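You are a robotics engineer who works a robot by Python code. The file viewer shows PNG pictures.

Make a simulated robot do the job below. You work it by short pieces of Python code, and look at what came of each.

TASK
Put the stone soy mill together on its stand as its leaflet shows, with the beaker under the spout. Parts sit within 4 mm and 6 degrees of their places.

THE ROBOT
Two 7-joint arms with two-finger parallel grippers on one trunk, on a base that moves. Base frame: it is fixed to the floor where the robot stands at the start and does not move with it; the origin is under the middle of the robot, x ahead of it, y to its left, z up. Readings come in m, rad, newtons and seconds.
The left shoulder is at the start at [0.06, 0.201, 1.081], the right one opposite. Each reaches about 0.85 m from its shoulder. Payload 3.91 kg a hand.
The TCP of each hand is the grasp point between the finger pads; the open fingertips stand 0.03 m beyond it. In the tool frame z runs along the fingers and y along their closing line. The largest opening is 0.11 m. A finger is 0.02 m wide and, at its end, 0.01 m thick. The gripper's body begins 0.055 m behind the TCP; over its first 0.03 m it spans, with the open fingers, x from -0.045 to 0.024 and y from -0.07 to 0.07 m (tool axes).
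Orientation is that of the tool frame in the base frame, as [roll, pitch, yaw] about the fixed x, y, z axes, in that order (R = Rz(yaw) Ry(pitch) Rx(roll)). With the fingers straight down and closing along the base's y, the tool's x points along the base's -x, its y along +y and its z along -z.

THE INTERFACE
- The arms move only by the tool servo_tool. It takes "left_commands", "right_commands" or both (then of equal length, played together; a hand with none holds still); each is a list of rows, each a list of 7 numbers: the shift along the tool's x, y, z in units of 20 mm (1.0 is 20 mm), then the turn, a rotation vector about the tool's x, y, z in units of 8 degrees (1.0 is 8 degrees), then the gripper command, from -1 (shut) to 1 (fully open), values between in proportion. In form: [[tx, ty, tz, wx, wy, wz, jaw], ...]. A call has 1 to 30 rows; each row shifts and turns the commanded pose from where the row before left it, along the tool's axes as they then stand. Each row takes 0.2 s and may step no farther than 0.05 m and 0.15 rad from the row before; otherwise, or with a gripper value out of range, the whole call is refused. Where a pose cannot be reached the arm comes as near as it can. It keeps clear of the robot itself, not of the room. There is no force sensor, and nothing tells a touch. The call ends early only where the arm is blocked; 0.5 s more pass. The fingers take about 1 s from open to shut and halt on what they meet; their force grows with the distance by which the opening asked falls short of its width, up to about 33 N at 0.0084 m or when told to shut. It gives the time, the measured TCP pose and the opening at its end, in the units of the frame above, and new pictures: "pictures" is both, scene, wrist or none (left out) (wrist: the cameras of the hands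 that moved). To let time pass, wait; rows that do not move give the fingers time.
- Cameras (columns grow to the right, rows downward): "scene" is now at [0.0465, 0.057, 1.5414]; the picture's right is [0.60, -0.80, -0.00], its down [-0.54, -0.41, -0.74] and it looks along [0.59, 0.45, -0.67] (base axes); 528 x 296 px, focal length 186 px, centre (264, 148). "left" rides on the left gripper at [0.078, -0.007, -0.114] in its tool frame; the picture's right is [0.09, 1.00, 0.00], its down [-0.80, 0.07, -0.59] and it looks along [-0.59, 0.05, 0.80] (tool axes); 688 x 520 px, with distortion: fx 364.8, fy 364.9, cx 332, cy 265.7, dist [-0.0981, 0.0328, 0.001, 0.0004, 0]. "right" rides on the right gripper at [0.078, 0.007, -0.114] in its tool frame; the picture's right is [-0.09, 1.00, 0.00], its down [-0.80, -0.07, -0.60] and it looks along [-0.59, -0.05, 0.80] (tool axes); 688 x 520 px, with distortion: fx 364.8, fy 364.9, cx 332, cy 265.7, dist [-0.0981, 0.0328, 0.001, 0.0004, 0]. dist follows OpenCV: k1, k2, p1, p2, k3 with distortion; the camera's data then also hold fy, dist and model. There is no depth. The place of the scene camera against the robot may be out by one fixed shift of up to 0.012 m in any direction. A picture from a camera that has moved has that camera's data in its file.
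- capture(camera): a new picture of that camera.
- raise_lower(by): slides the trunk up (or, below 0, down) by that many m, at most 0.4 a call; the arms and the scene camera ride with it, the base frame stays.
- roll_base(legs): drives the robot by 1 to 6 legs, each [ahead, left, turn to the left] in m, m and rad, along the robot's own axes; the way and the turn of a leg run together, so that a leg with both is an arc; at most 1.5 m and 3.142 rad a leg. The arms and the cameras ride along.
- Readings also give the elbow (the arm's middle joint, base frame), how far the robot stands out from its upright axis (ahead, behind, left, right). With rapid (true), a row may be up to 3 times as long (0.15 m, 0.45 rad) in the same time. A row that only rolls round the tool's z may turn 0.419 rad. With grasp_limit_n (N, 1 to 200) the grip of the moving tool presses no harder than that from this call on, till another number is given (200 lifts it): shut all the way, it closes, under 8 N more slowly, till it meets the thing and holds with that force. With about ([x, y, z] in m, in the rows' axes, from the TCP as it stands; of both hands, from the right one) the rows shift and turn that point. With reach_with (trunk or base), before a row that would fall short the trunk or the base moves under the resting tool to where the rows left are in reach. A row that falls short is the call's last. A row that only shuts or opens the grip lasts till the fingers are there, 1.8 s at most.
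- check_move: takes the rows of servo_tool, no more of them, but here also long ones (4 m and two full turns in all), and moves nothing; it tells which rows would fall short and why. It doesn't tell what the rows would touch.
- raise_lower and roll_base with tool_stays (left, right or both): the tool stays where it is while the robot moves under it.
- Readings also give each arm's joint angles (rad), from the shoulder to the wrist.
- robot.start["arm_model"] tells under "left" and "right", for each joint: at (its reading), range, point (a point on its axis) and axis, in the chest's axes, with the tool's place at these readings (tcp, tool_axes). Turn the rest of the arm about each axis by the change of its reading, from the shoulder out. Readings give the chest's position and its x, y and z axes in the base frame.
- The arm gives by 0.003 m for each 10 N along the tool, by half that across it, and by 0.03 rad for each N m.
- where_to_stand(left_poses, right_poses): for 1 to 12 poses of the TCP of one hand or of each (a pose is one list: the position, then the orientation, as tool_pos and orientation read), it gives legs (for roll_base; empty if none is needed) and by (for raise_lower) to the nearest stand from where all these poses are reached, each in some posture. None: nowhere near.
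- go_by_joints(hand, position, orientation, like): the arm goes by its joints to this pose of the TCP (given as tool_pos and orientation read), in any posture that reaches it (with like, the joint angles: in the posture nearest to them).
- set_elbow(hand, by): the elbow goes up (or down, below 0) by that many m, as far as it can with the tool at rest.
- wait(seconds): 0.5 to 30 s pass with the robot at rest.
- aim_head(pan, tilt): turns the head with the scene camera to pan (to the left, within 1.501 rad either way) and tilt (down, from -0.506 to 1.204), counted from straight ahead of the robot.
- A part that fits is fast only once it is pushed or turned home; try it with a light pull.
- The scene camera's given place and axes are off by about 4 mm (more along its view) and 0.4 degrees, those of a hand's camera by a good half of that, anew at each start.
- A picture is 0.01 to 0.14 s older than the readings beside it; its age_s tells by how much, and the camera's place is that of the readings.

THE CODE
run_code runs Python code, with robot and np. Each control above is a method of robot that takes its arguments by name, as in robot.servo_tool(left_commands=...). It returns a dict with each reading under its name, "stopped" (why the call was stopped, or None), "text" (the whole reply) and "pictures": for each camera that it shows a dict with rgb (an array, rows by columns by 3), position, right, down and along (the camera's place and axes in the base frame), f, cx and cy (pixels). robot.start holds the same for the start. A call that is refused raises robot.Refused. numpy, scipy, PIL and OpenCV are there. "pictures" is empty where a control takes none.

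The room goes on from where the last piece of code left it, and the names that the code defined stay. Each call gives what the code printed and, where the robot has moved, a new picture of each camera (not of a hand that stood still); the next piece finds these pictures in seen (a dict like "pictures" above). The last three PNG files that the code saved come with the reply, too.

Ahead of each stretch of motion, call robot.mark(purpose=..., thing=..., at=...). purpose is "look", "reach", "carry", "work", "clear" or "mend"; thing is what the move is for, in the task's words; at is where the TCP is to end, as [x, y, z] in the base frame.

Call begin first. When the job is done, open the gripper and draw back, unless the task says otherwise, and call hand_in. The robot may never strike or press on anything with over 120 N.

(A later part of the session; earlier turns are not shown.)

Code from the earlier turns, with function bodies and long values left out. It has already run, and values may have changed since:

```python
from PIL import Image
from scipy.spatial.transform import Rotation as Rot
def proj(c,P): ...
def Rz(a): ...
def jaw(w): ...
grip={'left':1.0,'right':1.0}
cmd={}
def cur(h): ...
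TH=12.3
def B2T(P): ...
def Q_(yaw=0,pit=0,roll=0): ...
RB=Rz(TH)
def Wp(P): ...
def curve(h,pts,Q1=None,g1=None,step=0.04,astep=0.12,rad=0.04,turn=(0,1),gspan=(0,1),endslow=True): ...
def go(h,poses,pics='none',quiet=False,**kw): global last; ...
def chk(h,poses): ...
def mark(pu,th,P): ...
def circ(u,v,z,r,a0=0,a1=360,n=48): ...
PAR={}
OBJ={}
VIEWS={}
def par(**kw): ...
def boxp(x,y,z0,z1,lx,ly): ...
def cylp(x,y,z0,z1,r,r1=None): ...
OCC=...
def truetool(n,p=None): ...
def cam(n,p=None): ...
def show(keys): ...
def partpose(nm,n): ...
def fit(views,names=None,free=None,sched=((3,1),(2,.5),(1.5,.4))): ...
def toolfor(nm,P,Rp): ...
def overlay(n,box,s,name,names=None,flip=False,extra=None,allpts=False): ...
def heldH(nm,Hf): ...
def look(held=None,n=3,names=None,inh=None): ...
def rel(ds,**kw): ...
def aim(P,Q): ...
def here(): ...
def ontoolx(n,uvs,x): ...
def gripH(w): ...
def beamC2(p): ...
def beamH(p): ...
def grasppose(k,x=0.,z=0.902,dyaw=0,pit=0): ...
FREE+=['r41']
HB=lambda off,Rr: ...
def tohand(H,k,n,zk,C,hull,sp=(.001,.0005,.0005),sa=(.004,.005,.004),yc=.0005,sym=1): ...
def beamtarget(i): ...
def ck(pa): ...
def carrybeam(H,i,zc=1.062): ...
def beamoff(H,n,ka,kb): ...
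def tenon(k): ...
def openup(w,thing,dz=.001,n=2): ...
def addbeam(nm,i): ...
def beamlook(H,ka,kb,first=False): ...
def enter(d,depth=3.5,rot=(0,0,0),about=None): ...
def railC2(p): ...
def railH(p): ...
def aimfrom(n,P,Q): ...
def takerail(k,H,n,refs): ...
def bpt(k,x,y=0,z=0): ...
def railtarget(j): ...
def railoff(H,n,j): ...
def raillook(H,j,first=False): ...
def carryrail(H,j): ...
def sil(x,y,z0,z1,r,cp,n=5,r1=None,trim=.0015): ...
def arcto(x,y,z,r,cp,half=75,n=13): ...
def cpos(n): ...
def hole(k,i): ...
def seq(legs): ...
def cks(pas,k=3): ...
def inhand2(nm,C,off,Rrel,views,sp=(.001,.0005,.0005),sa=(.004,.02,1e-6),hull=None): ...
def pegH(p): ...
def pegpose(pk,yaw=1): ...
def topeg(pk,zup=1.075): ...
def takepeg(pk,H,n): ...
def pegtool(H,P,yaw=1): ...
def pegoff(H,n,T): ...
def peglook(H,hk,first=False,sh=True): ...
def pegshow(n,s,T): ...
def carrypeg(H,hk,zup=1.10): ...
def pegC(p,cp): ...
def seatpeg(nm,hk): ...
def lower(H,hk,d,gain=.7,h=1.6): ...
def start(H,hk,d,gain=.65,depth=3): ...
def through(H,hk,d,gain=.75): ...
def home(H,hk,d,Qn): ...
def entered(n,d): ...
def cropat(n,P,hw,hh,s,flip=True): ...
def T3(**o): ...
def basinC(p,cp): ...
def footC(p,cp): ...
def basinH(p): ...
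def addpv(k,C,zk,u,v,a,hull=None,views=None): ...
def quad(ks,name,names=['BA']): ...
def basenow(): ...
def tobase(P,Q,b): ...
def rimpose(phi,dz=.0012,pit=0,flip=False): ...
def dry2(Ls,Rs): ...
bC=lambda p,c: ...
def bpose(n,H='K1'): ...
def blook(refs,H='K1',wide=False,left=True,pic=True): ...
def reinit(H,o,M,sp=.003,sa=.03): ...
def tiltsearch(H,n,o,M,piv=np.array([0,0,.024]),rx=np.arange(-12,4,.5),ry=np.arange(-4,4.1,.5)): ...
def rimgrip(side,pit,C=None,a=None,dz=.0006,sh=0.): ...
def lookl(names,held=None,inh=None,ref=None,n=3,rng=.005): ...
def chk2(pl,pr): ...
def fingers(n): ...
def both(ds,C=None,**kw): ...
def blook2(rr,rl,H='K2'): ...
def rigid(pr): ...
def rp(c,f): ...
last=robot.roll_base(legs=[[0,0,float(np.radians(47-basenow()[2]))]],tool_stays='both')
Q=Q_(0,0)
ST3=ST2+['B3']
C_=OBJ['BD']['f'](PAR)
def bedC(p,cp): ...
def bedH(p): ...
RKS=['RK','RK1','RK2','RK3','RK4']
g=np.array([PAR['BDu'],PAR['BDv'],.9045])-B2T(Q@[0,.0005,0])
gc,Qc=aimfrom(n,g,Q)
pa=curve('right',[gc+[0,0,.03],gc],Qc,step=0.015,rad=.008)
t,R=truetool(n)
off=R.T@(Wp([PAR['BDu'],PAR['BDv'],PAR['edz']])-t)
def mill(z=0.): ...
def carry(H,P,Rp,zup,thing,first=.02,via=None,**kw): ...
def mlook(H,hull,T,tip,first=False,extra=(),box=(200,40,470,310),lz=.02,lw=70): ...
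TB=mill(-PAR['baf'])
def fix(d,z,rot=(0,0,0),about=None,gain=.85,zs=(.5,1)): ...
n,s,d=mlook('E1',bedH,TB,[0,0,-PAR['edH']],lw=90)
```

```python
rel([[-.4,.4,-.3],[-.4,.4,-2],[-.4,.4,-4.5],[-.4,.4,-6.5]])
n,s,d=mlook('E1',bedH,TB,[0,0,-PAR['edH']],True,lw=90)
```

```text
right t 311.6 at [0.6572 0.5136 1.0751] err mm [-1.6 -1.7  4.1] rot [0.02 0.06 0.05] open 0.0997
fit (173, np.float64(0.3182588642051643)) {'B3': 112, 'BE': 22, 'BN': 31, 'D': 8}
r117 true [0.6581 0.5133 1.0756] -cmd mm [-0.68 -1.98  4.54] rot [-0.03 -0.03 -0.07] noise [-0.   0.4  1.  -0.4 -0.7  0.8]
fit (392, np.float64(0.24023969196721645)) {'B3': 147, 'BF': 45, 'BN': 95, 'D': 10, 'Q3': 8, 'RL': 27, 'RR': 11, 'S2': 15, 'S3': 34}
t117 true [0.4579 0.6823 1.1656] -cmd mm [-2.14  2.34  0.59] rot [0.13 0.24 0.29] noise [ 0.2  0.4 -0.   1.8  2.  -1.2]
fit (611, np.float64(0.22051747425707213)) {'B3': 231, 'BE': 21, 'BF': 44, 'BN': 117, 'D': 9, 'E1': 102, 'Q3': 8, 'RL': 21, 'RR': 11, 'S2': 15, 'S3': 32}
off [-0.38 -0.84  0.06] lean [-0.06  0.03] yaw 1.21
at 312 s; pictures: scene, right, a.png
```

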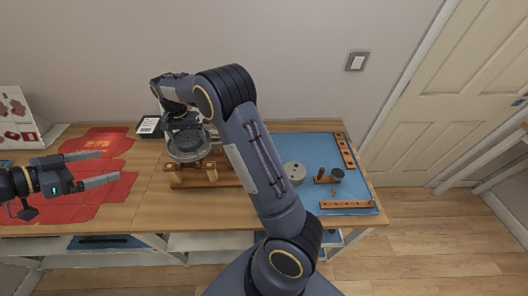

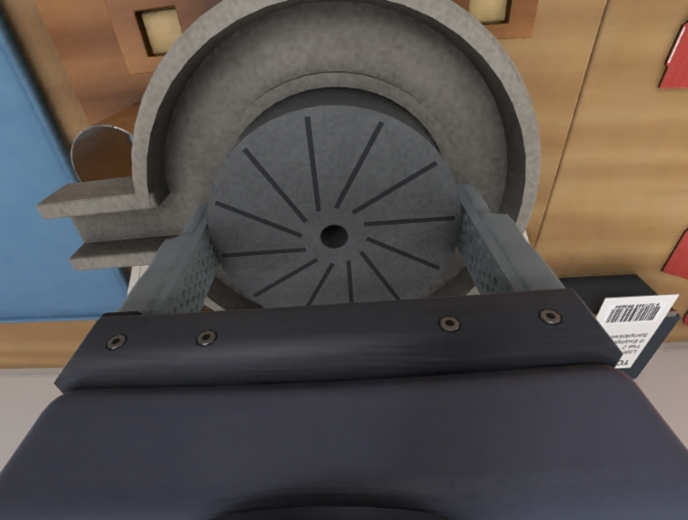

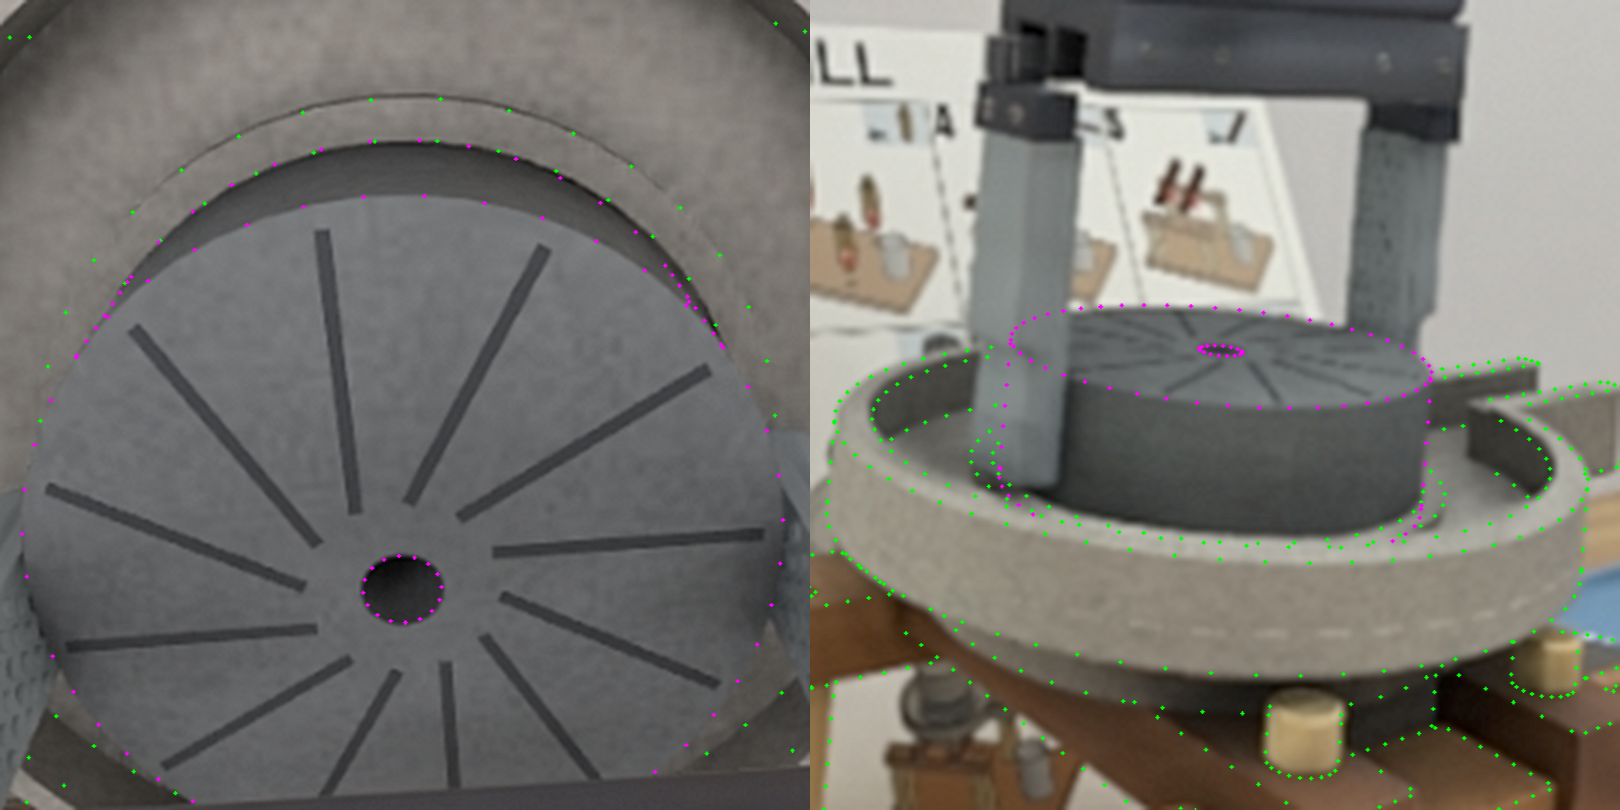

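```python
P,M=partpose('E1',n)
openup(.11,'bed stone',dz=.003)
par(E2z=(float(P[2]),.0005));addpv('E2',bedC,'E2z',(float(P[0]),.0008),(float(P[1]),.0008),0,bedH,[last['clock']-.3,1e9]);ST3.append('E2')
OCC[4]=(OCC[4][0],[-1,-1])
par(axz=(.927,.002),axr=(.0047,.0005),axc=(.0008,.0005),axL=(.056,.003))
def axC(p,cp,L=None):
    a0=np.degrees(np.arctan2(cp[1],cp[0]));L=L or p['axL']
    return [circ(0,0,-p['axc']*.5,p['axr']-p['axc']*.3,a0+110,a0+250,7)]+sil(0,0,-L+.002,-.001,p['axr'],cp,16)+[arcto(0,0,-L+.0004,p['axr'],cp,60,7)]
def axH(p): return [cylp(0,0,-p['axL'],0,p['axr'])]
addpv('AX',axC,'axz',(.4635,.002),(-.180,.002),0,axH)
vs=['r68','r78','r79','r85','r86','r92','r93','t104','r0']
fit(vs,['AX'],lambda k:k in('AXu','AXv','axz','axr'),((3,1),(2,.6),(1.5,.4)));show(['AXu','AXv','axz','axr'])
ims=[]
for v in('r78','r85','r92','t104'):
    c=proj(cam(v),Wp(np.array([[.4635,-.18,.908]])))[0].round().astype(int);x=max(c[0]-40,0);ims.append(overlay(v,(x,c[1]-40,x+80,c[1]+40),9,None,['AX'],flip=True))
Image.fromarray(np.vstack([np.hstack(ims[:2]),np.hstack(ims[2:])])).save('a.png')
```

```text
right t 312.1 at [0.657  0.5138 1.0752] err mm [-1.7 -1.5  1.2] rot [0.02 0.06 0.05] open 0.11
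fit (192, np.float64(0.15531401780653614)) {'AX': 192}
AXu=463.19±0.07  AXv=-181.71±0.08  axz=927.00±2.00  axr=4.89±0.03
at 312 s; pictures: scene, right, a.png
```

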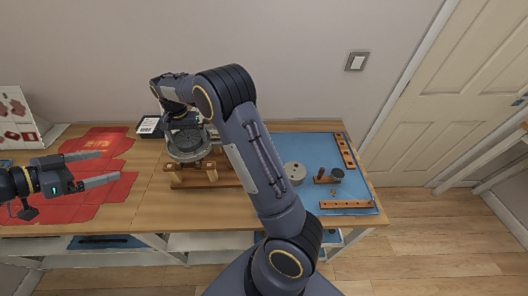

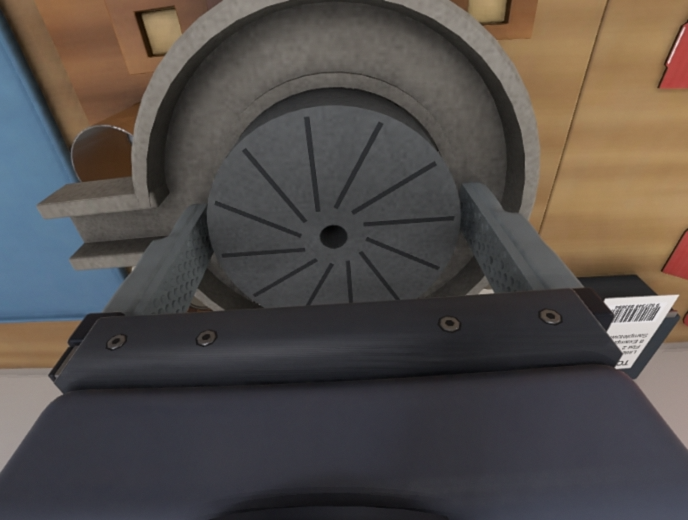

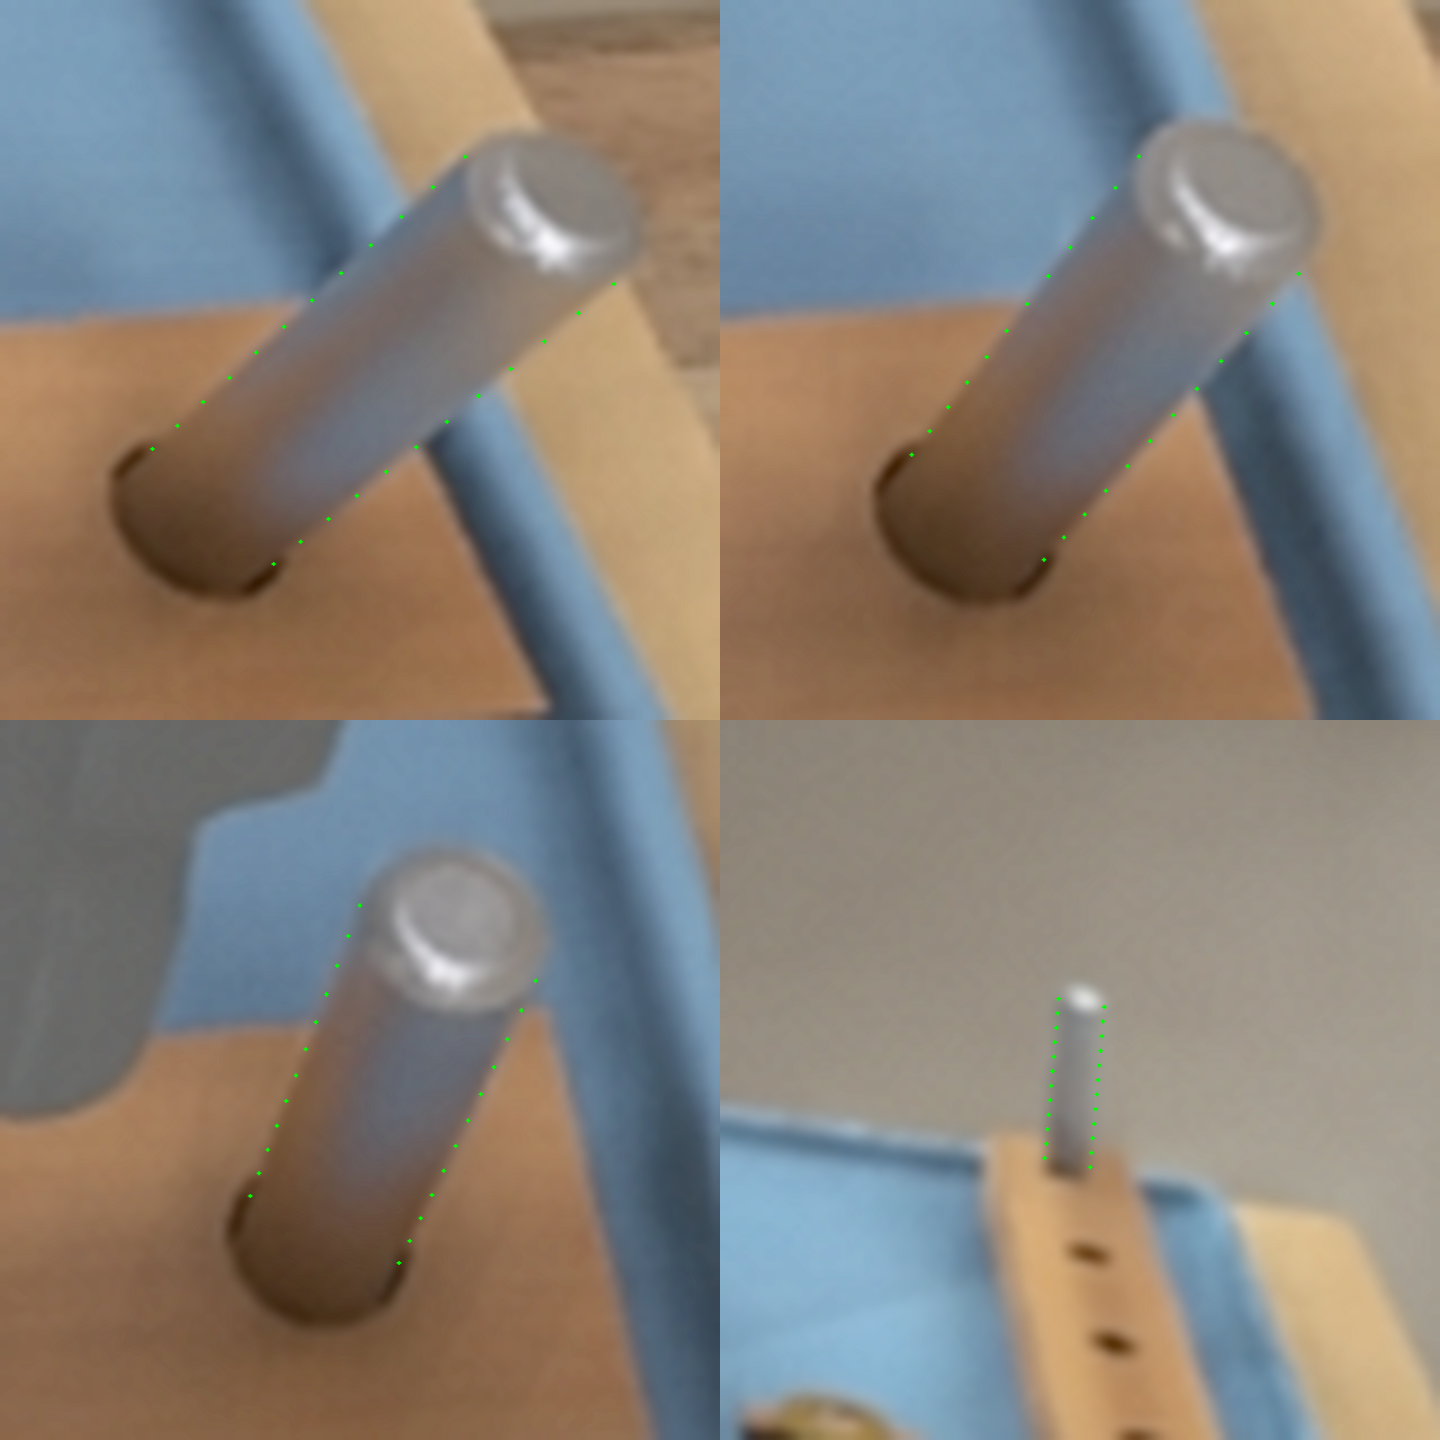

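```python
def axC(p,cp):
    a0=np.degrees(np.arctan2(cp[1],cp[0]));L=p['axL'];r=p['axr'];e=np.arctan2(abs(cp[2]),np.hypot(cp[0],cp[1]));f=.002
    top=circ(0,0,-f+f*np.cos(e),r-f+f*np.sin(e),a0+135,a0+225,5)
    bot=circ(0,0,-L+f-f*np.cos(e),r-f+f*np.sin(e),a0-45,a0+45,5)
    return [top,bot]+sil(0,0,-L+.002,-.002,r,cp,16)
def axH(p): return [cylp(0,0,-p['axL']+.002,-.002,p['axr'])]
par(axz=(.928,.002),axL=(.057,.003))
addpv('AX',axC,'axz',(.4632,.001),(-.1817,.001),0,axH)
fit(vs,['AX'],lambda k:k in('AXu','AXv','axz','axr'),((2,.6),(1.5,.4)));show(['AXu','AXv','axz','axr'])
def axpose():
    Q=Q_(1,0);return np.array([PAR['AXu'],PAR['AXv'],PAR['axz']+.015])-B2T(Q@[0,.0005,0]),Q
g,Q=axpose();p0=here();gc=g+[.001,.001,.001]
pa=curve('right',[[p0[0],p0[1],1.135],[p0[0]-.03,p0[1]-.16,1.13],[gc[0],gc[1],1.06],gc+[0,0,.032]],Q,jaw(.026),rad=[.02,.08,.06],astep=.1,step=.04,gspan=(.12,.6))
if not chk('right',pa): raise Exception('reach')
mark('reach','axle',g);go('right',pa);print(len(pa),last['right_joint angles'])
TRAY=['PR','WA','HO','FN','UN','AX']
n=look(names=TRAY);FREE.append(n);overlay(n,(0,0,688,330),2.2,'a.png')
s=lookl(ST3,rng=.002);fit([s],ST3,lambda k:k.startswith((s+'_','E2')),((1.5,.4),(1.2,.3)));show(['E2u','E2v','E2z'])
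```

```text
fit (226, np.float64(0.14130333111736182)) {'AX': 226}
AXu=463.19±0.07  AXv=-181.71±0.08  axz=927.19±0.14  axr=4.89±0.03
right t 317.3 at [ 0.4637 -0.1847  0.9743] err mm [-0.5 -3.5 -0.9] rot [ 0.03  0.17 -0.09] open 0.0258
23 [-0.237, -0.778, -1.637, 1.798, -0.935, 1.04, -0.361]
fit (136, np.float64(0.1532885702719751)) {'AX': 24, 'HO': 21, 'PR': 57, 'WA': 34}
r118 true [ 0.4643 -0.1838  0.9744] -cmd mm [ 0.15 -2.58 -0.77] rot [-0.    0.16 -0.  ] noise [-0.3 -0.3 -0.6 -0.5 -1.3 -1.1]
fit (475, np.float64(0.23093646307343765)) {'B3': 155, 'BF': 46, 'BN': 96, 'D': 8, 'E2': 76, 'Q3': 8, 'RL': 27, 'RR': 11, 'S2': 15, 'S3': 33}
t118 true [0.4579 0.6817 1.1654] -cmd mm [-2.12  1.74  0.43] rot [0.12 0.21 0.31] noise [ 0.7  0.2  1.5  0.5  0.4 -0.4]
fit (445, np.float64(0.20589526755373305)) {'B3': 141, 'BF': 48, 'BN': 92, 'E2': 74, 'Q3': 8, 'RL': 23, 'RR': 11, 'S2': 15, 'S3': 33}
E2u=657.45±0.53  E2v=513.60±0.43  E2z=1069.24±0.19
at 317 s; pictures: scene, right, a.png
```

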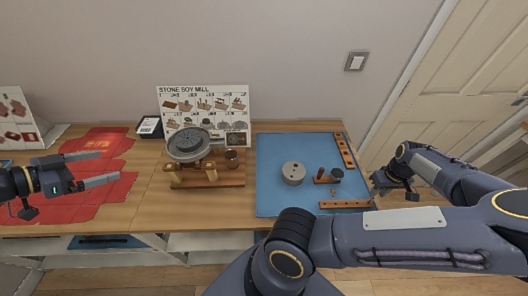

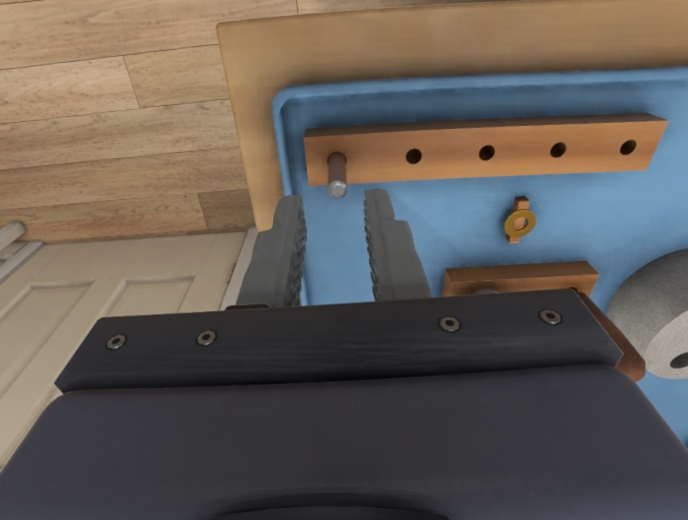

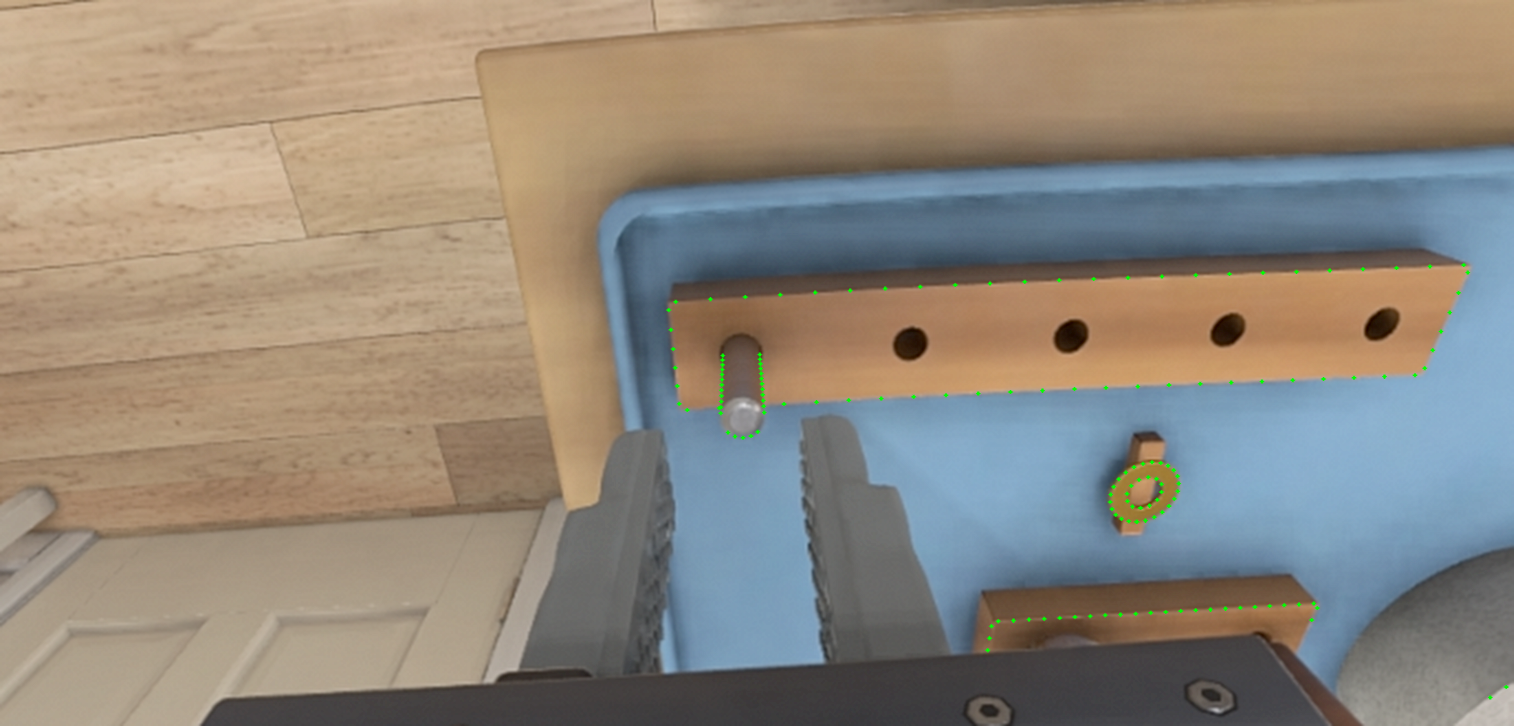

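```python
def takepin(k,H,n,g,Q,zk,C,hull,refs):
    gc,Qc=aimfrom(n,g,Q);p0=here();gc=gc+.15*np.r_[(p0-gc)[:2],0]
    pa=curve('right',[gc+[0,0,.6*(p0-gc)[2]],gc],Qc,step=0.012,rad=.006);go('right',pa+[(pa[-1][0],Qc,-1)])
    OBJ[k]['t'][1]=last['clock']-0.5
    n=look(names=refs);FREE.append(n)
    t,R=truetool(n);off=R.T@(Wp([PAR[k+'u'],PAR[k+'v'],PAR[zk]])-t);print('off',off*1000);off[1]=.0005
    z=R.T@[0,0,1.];z[1]=0;z/=np.linalg.norm(z);y=np.array([0,1.,0]);Rr=np.c_[np.cross(y,z),y,z]
    inhand2(H,C,off,Rr,[n],hull=hull)
    fit([n],[H],lambda x:x.startswith(H) and x!=H+'p2',((2,1),(1.5,.4)));show([x for x in PAR if x.startswith(H)])
    overlay(n,(230,100,430,300),5,'a.png');return n
n=takepin('AX','X1',n,*axpose(),'axz',axC,axH,TRAY)
```

```text
right t 319.6 at [ 0.4637 -0.1829  0.9437] err mm [ 0.5 -3.   0.7] rot [ 0.09 -0.07  0.02] open 0.0085
fit (74, np.float64(0.17900542634189512)) {'PR': 45, 'WA': 29}
r119 true [ 0.464  -0.1825  0.9435] -cmd mm [ 0.75 -2.63  0.57] rot [ 0.04  0.04 -0.02] noise [ 0.6  0.3 -0.3 -0.5  0.2 -0.8]
off [ 0.8028  0.7951 16.331 ]
Traceback (most recent call last):
  File "code159", line 11, in <module>
    n=takepin('AX','X1',n,*axpose(),'axz',axC,axH,TRAY)
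  File "code159", line 9, in takepin
    fit([n],[H],lambda x:x.startswith(H) and x!=H+'p2',((2,1),(1.5,.4)));show([x for x in PAR if x.startswith(H)])
    ~~~^^^^^^^^^^^^^^^^^^^^^^^^^^^^^^^^^^^^^^^^^^^^^^^^^^^^^^^^^^^^^^^^^
  File "code24", line 13, in fit
    G=[g for n in views for g in associate(n,sr,names)];r=solve(G,free,it=2,scale=scl)
                                                          ~~~~~^^^^^^^^^^^^^^^^^^^^^^^
  File "code23", line 125, in solve
    r=np.concatenate(rs);return len(r),np.median(np.abs(r))
ValueError: need at least one array to concatenate
at 320 s; pictures: scene, right
```

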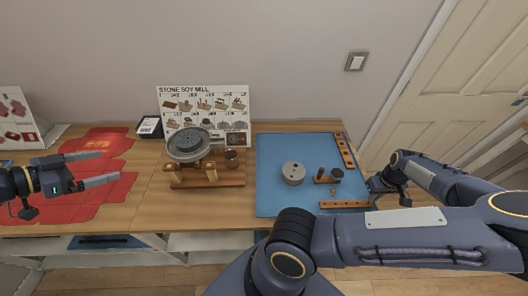

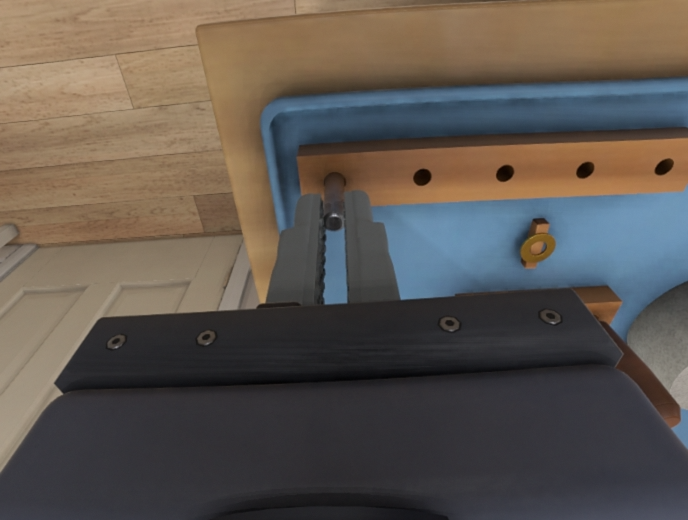

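```python
TA=np.array([PAR['E2u'],PAR['E2v'],PAR['E2z']])
o,M=OBJ['X1']['rel'](PAR);Rp=RB.T@Q_(1,0)@M;Rp=Rot.align_vectors([[0,0,1]],[Rp[:,2]])[0].as_matrix()@Rp
carry('X1',TA+[0,0,PAR['axL']+.007],Rp,1.16,'axle',first=.022,via=[.63,.33,1.16],rad=[.12,.06,.01],step=.04)
n,s,d=mlook('X1',axH,TA,[0,0,-PAR['axL']],box=(270,110,400,250),lz=.03,lw=45)
```

```text
26
right t 325.3 at [0.6549 0.5128 1.1485] err mm [-3.7 -1.5  1.7] rot [ 0.05  0.03 -0.01] open 0.0085
[-0.176, 0.66, -0.22, 1.054, -0.22, 1.436, 0.836]
fit (285, np.float64(0.29407565897466476)) {'B3': 149, 'BE': 29, 'BF': 13, 'BN': 35, 'D': 14, 'E2': 45}
r120 true [0.6554 0.5143 1.1491] -cmd mm [-3.18 -0.02  2.22] rot [-0.04  0.09 -0.02] noise [ 0.3  0.6  0.5 -0.9  0.5  0.9]
fit (469, np.float64(0.22244860361883453)) {'B3': 153, 'BF': 45, 'BN': 95, 'D': 8, 'E2': 73, 'Q3': 8, 'RL': 27, 'RR': 11, 'S2': 15, 'S3': 34}
t120 true [0.4577 0.6823 1.1654] -cmd mm [-2.31  2.32  0.39] rot [0.1  0.19 0.3 ] noise [ 0.8  0.2  1.5  0.6  0.5 -0.5]
fit (757, np.float64(0.22368092970892675)) {'B3': 292, 'BE': 25, 'BF': 62, 'BN': 124, 'D': 14, 'E2': 113, 'Q3': 8, 'RL': 23, 'RR': 11, 'S2': 15, 'S3': 32, 'X1': 38}
off [-2.8   1.18  6.44] lean [-0.06 -0.01] yaw 1.02
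at 325 s; pictures: scene, right, a.png
```

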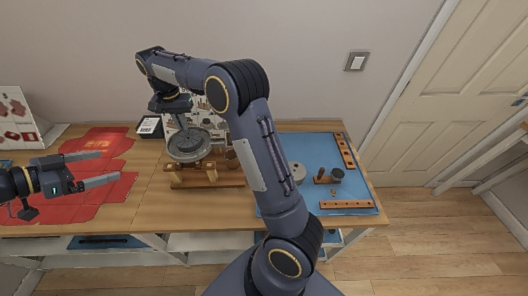

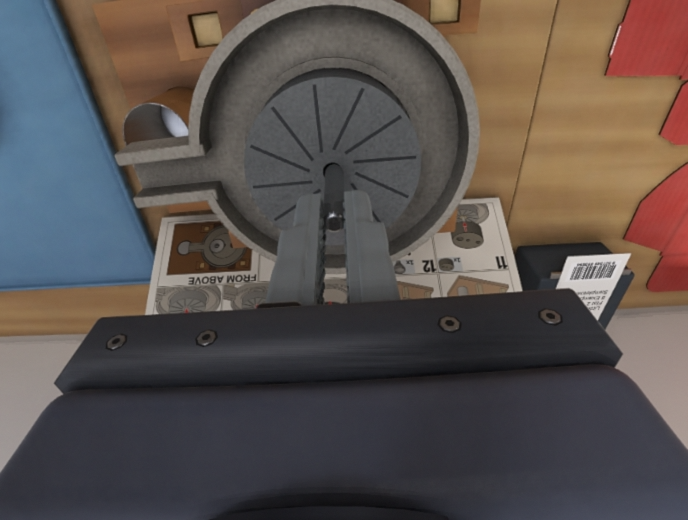

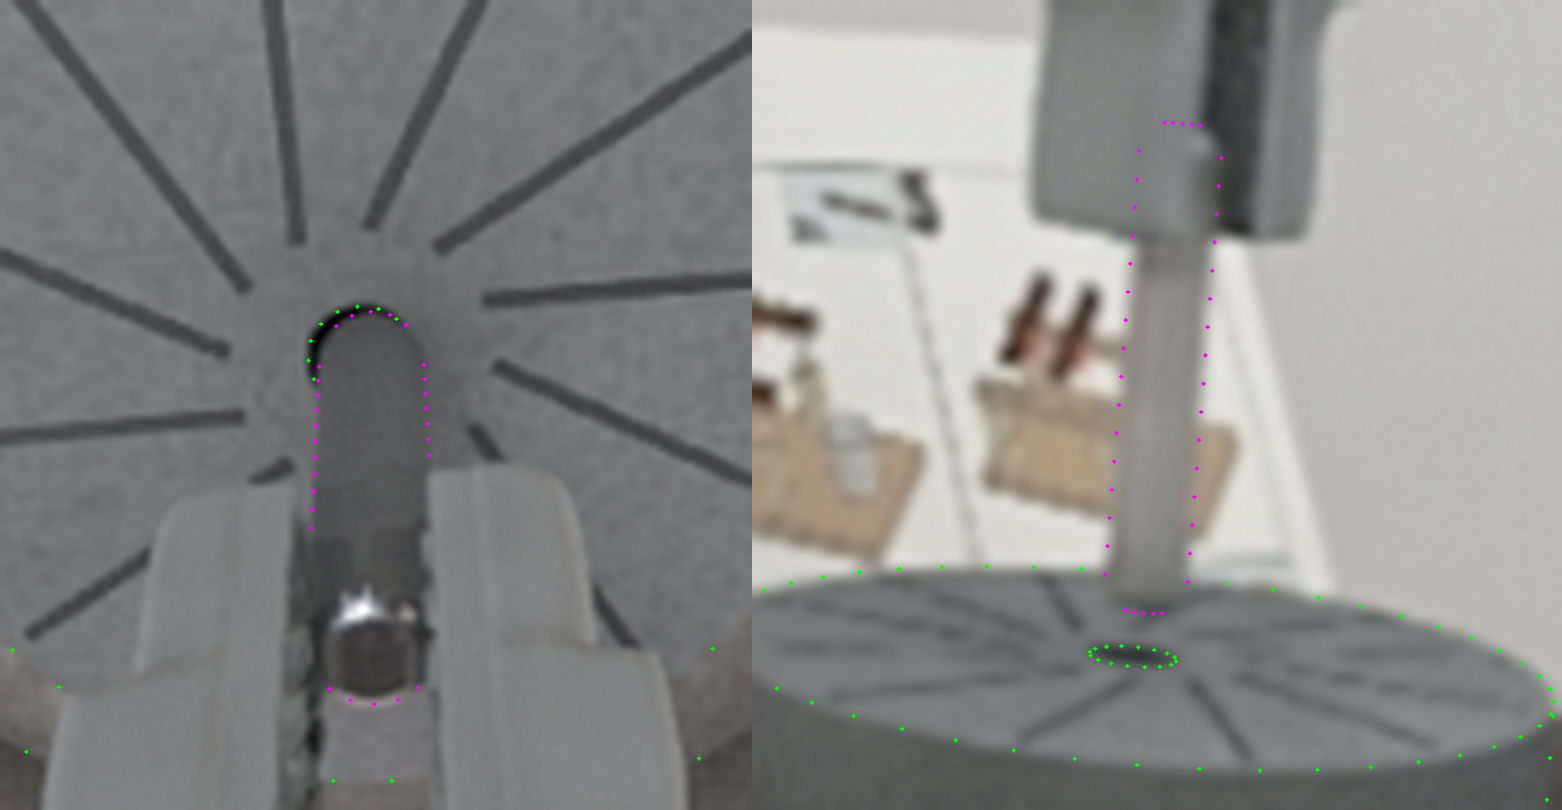

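```python
par(axL=(.056,.001))
fit([n,s,'t118'],['X1']+ST3,lambda k:k.startswith((n+'_',s+'_','E2')) and k!='E2a' or (k[:2]=='X1' and k!='X1p2') or k=='axL',((1.5,.4),(1.2,.3)));show([x for x in PAR if x[:2] in('X1','E2')]+['axL'])
TA=np.array([PAR['E2u'],PAR['E2v'],PAR['E2z']]);P,M=partpose('X1',n);d=(P+M@[0,0,-PAR['axL']]-TA)*1000;print(d,np.degrees(M[:2,2]));FREE.append(n)
fix(d,d[2]-1.6,gain=.85,zs=(.4,.8,1))
n,s,d=mlook('X1',axH,TA,[0,0,-PAR['axL']],box=(270,110,400,250),lz=.03,lw=45);FREE.append(n)
```

```text
fit (1203, np.float64(0.2177615595733094)) {'B3': 433, 'BE': 26, 'BF': 110, 'BN': 215, 'D': 14, 'E2': 188, 'Q3': 16, 'RL': 44, 'RR': 22, 'S2': 30, 'S3': 65, 'X1': 40}
E2z=1069.26±0.08  E2u=657.49±0.10  E2v=513.71±0.10  E2a=-0.02±5.66  X1p0=1.26±0.21  X1r0=-0.32±3.61  X1p1=0.69±0.18  X1r1=-0.07±7.06  X1p2=16.33±0.00  X1r2=0.00±0.00  axL=54.94±0.40
[-3.2693  1.3233  8.5468] [-0.045  -0.0212]
right t 326.4 at [0.6591 0.5128 1.1401] err mm [-2.3 -0.4  0.2] rot [ 0.05  0.03 -0.01] open 0.0085
fit (279, np.float64(0.25833467249032005)) {'B3': 142, 'BE': 28, 'BF': 12, 'BN': 33, 'D': 14, 'E2': 50}
r121 true [0.6595 0.513  1.1424] -cmd mm [-1.77 -0.15  2.52] rot [-0.03  0.09 -0.03] noise [ 0.2  0.8  1.3 -1.1  1.   0.5]
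fit (464, np.float64(0.22133572515200772)) {'B3': 154, 'BF': 44, 'BN': 95, 'D': 10, 'E2': 66, 'Q3': 8, 'RL': 28, 'RR': 11, 'S2': 15, 'S3': 33}
t121 true [0.458  0.6826 1.1656] -cmd mm [-1.96  2.6   0.59] rot [0.12 0.28 0.26] noise [-0.4  0.5 -0.3  0.4  1.3 -1.1]
fit (753, np.float64(0.22239247528930056)) {'B3': 277, 'BE': 25, 'BF': 59, 'BN': 126, 'D': 20, 'E2': 116, 'Q3': 8, 'RL': 24, 'RR': 11, 'S2': 15, 'S3': 32, 'X1': 40}
off [0.9  0.03 1.91] lean [-0.05 -0.04] yaw 1.01
at 326 s; pictures: scene, right, a.png
```

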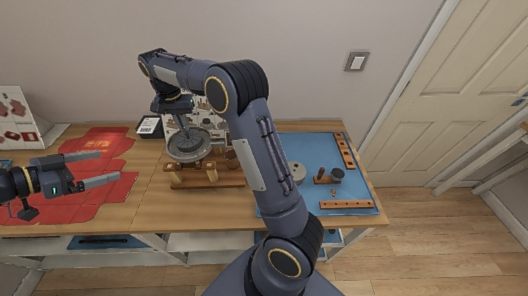

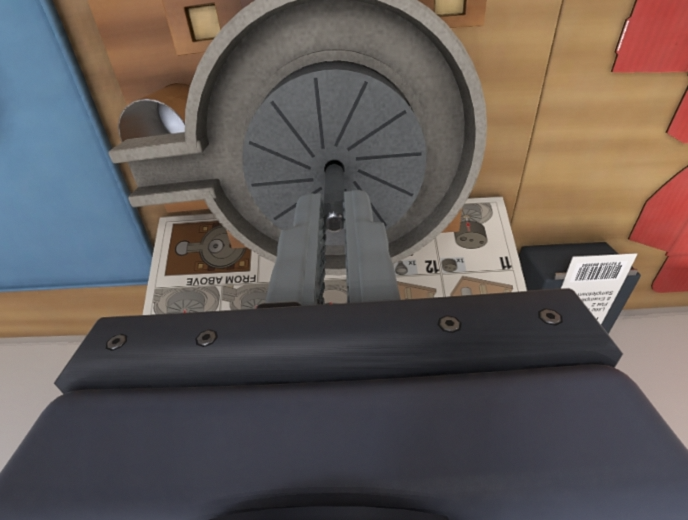

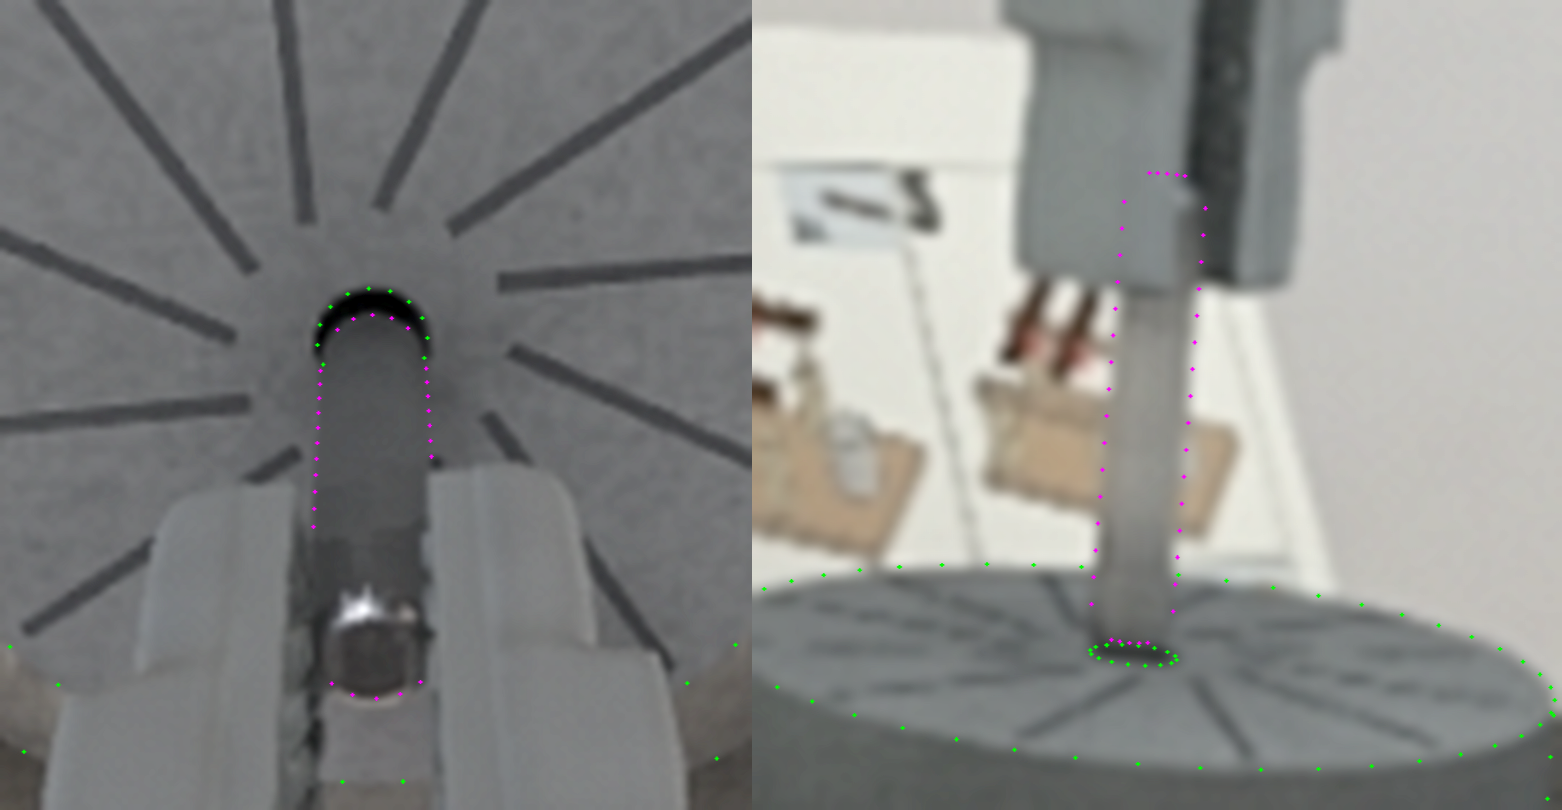

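```python
rel([[-.65,0,-.6],[-.65,0,-1.8],[-.65,0,-3.8],[-.65,0,-6.5]])
n,s,d=mlook('X1',axH,TA,[0,0,-PAR['axL']],box=(270,110,400,250),lz=.02,lw=45)
```

```text
right t 327.4 at [0.6591 0.511  1.1352] err mm [-1.6 -2.1  1.8] rot [0.04 0.31 0.04] open 0.0085
fit (273, np.float64(0.25146798893862576)) {'B3': 147, 'BE': 27, 'BF': 10, 'BN': 32, 'D': 12, 'E2': 45}
r122 true [0.6587 0.5126 1.1354] -cmd mm [-1.96 -0.57  2.01] rot [ 0.02  0.28 -0.02] noise [ 0.2  0.7  0.7  0.1  0.1 -1.6]
fit (454, np.float64(0.22512075113188174)) {'B3': 155, 'BF': 44, 'BN': 93, 'D': 10, 'E2': 56, 'Q3': 8, 'RL': 27, 'RR': 12, 'S2': 16, 'S3': 33}
t122 true [0.4577 0.6828 1.1656] -cmd mm [-2.34  2.76  0.64] rot [0.11 0.27 0.26] noise [-0.6  0.5 -0.2  0.4  1.3 -1.1]
fit (725, np.float64(0.21970827745891897)) {'B3': 284, 'BE': 26, 'BF': 59, 'BN': 121, 'D': 20, 'E2': 97, 'Q3': 8, 'RL': 24, 'RR': 11, 'S2': 16, 'S3': 32, 'X1': 27}
off [-0.16 -0.33 -5.15] lean [ 0.15 -0.09] yaw 1.02
at 327 s; pictures: scene, right, a.png
```

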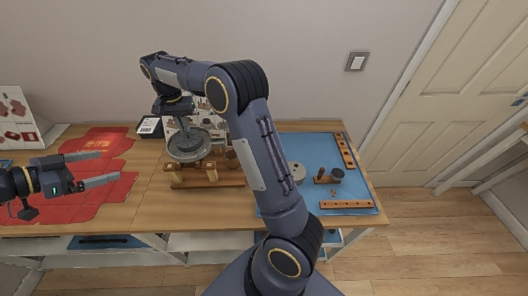

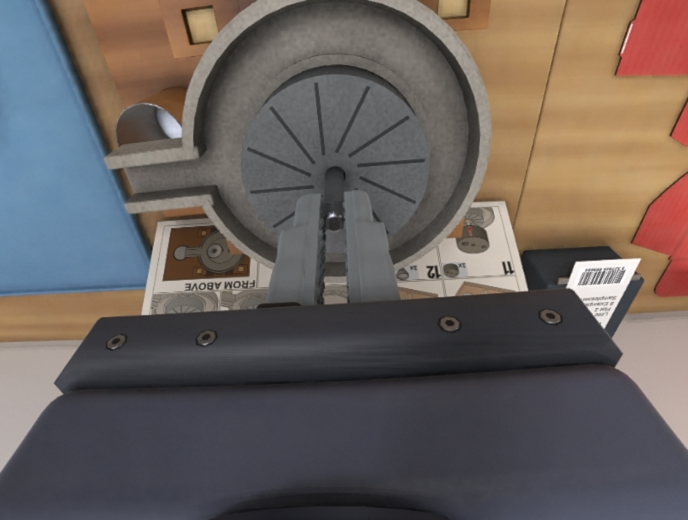

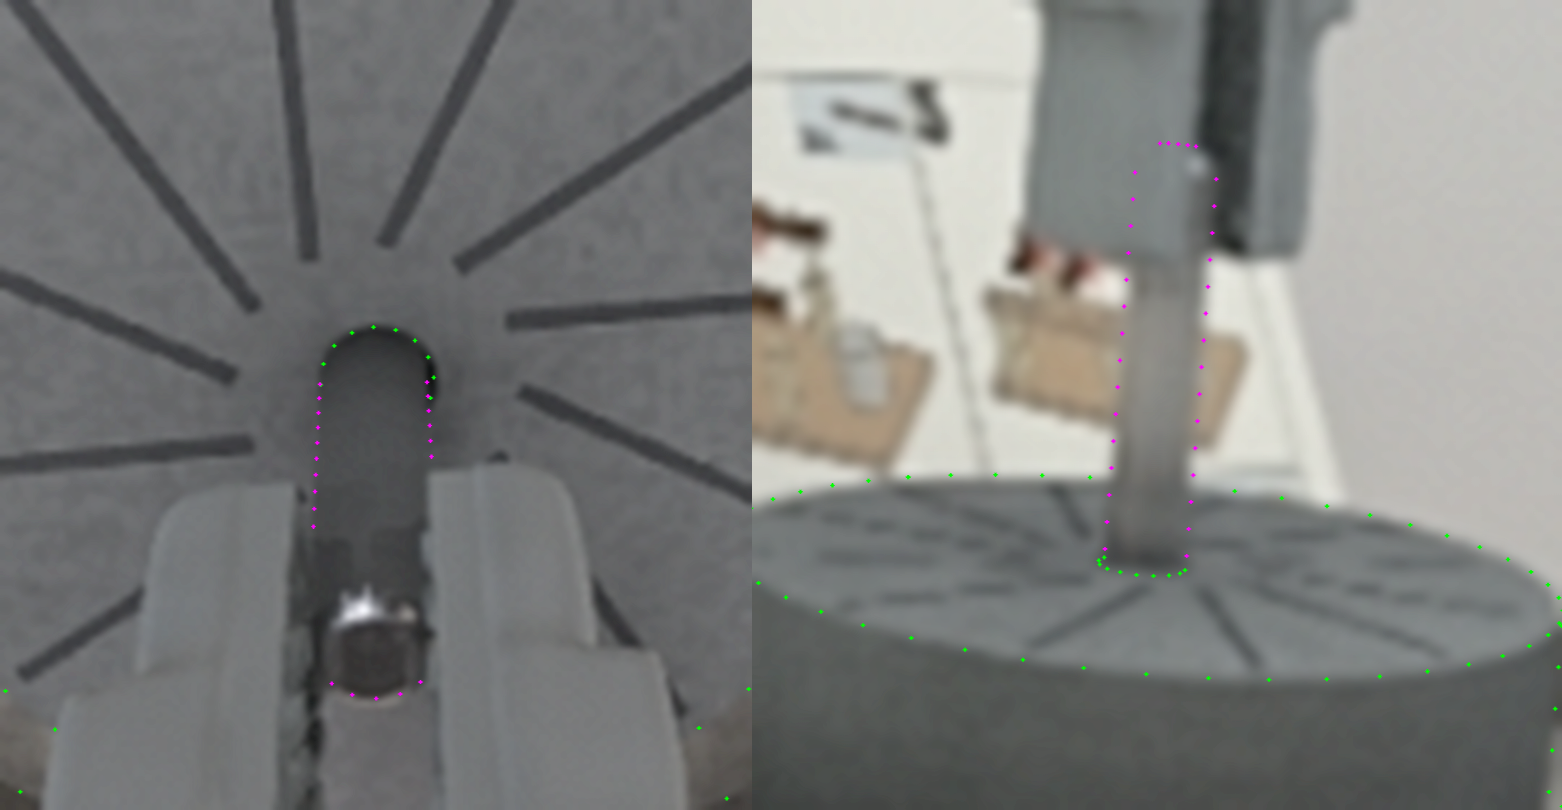

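```python
mark('work','axle',here()-[0,0,.02])
def ez(n): return (truetool(n)[0]-VIEWS[n]['cmd'][0])[2]*1000
rel([[.1,.3,-4],[.1,.3,-9],[.1,.3,-14]])
n,s,d=mlook('X1',axH,TA,[0,0,-PAR['axL']],box=(270,110,400,250),lz=.02,lw=45)
for it in range(3):
    if ez(n)>5: break
    rel([[0,0,-3.5],[0,0,-7]]);n,s,d=mlook('X1',axH,TA,[0,0,-PAR['axL']],box=(270,110,400,250),lz=.02,lw=45)
```

```text
right t 328.4 at [0.6585 0.5128 1.1208] err mm [-2.3 -0.7  1.4] rot [ 0.04  0.37 -0.07] open 0.0085
fit (265, np.float64(0.25297198098710516)) {'B3': 149, 'BE': 24, 'BF': 6, 'BN': 35, 'D': 7, 'E2': 44}
r123 true [0.6587 0.5131 1.1208] -cmd mm [-2.1  -0.41  1.43] rot [-0.11  0.24 -0.  ] noise [ 0.4  0.4  0.8 -1.3 -1.3 -0.9]
fit (455, np.float64(0.20372242761606654)) {'B3': 156, 'BF': 42, 'BN': 96, 'D': 10, 'E2': 56, 'Q3': 8, 'RL': 26, 'RR': 12, 'S2': 15, 'S3': 34}
t123 true [0.4576 0.6826 1.1657] -cmd mm [-2.39  2.61  0.68] rot [0.13 0.26 0.26] noise [-0.6  0.4 -0.3  0.6  1.2 -1. ]
fit (696, np.float64(0.20275208401187766)) {'B3': 289, 'BE': 23, 'BF': 54, 'BN': 124, 'D': 14, 'E2': 95, 'Q3': 8, 'RL': 23, 'RR': 11, 'S2': 15, 'S3': 32, 'X1': 8}
off [ -0.18  -0.04 -19.72] lean [0.12 0.04] yaw 1.05
right t 329.2 at [0.6588 0.5127 1.1132] err mm [-1.9 -0.8  0.8] rot [ 0.1   0.26 -0.07] open 0.0085
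fit (243, np.float64(0.28956353714627503)) {'B3': 147, 'BE': 26, 'BN': 34, 'E2': 36}
r124 true [0.6586 0.5131 1.1142] -cmd mm [-2.12 -0.37  1.83] rot [-0.11  0.19 -0.01] noise [ 0.9  0.1  0.7 -1.1 -2.1 -0.7]
fit (458, np.float64(0.21882583816812126)) {'B3': 158, 'BF': 44, 'BN': 94, 'D': 10, 'E2': 55, 'Q3': 8, 'RL': 28, 'RR': 12, 'S2': 16, 'S3': 33}
t124 true [0.4576 0.6827 1.1656] -cmd mm [-2.45  2.75  0.63] rot [0.12 0.26 0.27] noise [-0.7  0.5 -0.3  0.5  1.2 -1. ]
fit (662, np.float64(0.20891116969352264)) {'B3': 287, 'BE': 19, 'BF': 48, 'BN': 122, 'D': 7, 'E2': 87, 'Q3': 8, 'RL': 25, 'RR': 11, 'S2': 16, 'S3': 32}
off [ -0.13  -0.01 -26.3 ] lean [0.05 0.01] yaw 1.05
right t 329.9 at [0.6586 0.5121 1.1086] err mm [-2.1 -1.3  3.2] rot [0.1  0.09 0.04] open 0.0085
fit (202, np.float64(0.49831943696038783)) {'B3': 120, 'BE': 27, 'BN': 23, 'D': 6, 'E2': 26}
r125 true [0.6593 0.5116 1.1086] -cmd mm [-1.49 -1.85  3.23] rot [-0.05  0.27  0.03] noise [ 0.1 -0.1 -0.6 -1.3  1.7 -0.3]
fit (458, np.float64(0.2397757300235408)) {'B3': 158, 'BF': 46, 'BN': 94, 'D': 9, 'E2': 57, 'Q3': 8, 'RL': 26, 'RR': 12, 'S2': 15, 'S3': 33}
t125 true [0.4567 0.6821 1.1655] -cmd mm [-3.28  2.12  0.53] rot [0.12 0.14 0.34] noise [ 1.3  0.8  1.6 -1.   0.2  0.5]
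fit (610, np.float64(0.2653188829023223)) {'B3': 253, 'BE': 25, 'BF': 45, 'BN': 110, 'D': 6, 'E2': 79, 'Q3': 8, 'RL': 23, 'RR': 13, 'S2': 15, 'S3': 33}
off [  0.39  -1.46 -31.91] lean [ 0.13 -0.04] yaw 1.08
right t 330.6 at [0.6584 0.5133 1.1083] err mm [-2.4 -0.1  9.9] rot [ 0.28 -0.08  0.04] open 0.0086
fit (256, np.float64(0.29512055511304125)) {'B3': 147, 'BE': 25, 'BN': 35, 'D': 8, 'E2': 41}
r126 true [0.6586 0.513  1.1097] -cmd mm [-2.16 -0.49 11.28] rot [ 0.24 -0.31  0.04] noise [-0.5  0.   0.4 -1.3 -1.2 -0.5]
fit (463, np.float64(0.22183541356563072)) {'B3': 164, 'BF': 46, 'BN': 95, 'D': 9, 'E2': 53, 'Q3': 8, 'RL': 27, 'RR': 11, 'S2': 16, 'S3': 34}
t126 true [0.4562 0.682  1.1655] -cmd mm [-3.83  1.99  0.54] rot [0.13 0.11 0.33] noise [ 1.2  0.8  1.7 -0.8  0.2  0.4]
fit (671, np.float64(0.22559246386578322)) {'B3': 291, 'BE': 19, 'BF': 47, 'BN': 120, 'D': 14, 'E2': 88, 'Q3': 8, 'RL': 23, 'RR': 11, 'S2': 16, 'S3': 34}
off [  0.44   0.3  -30.86] lean [-0.44 -0.31] yaw 1.09
at 331 s; pictures: scene, right, a.png
```

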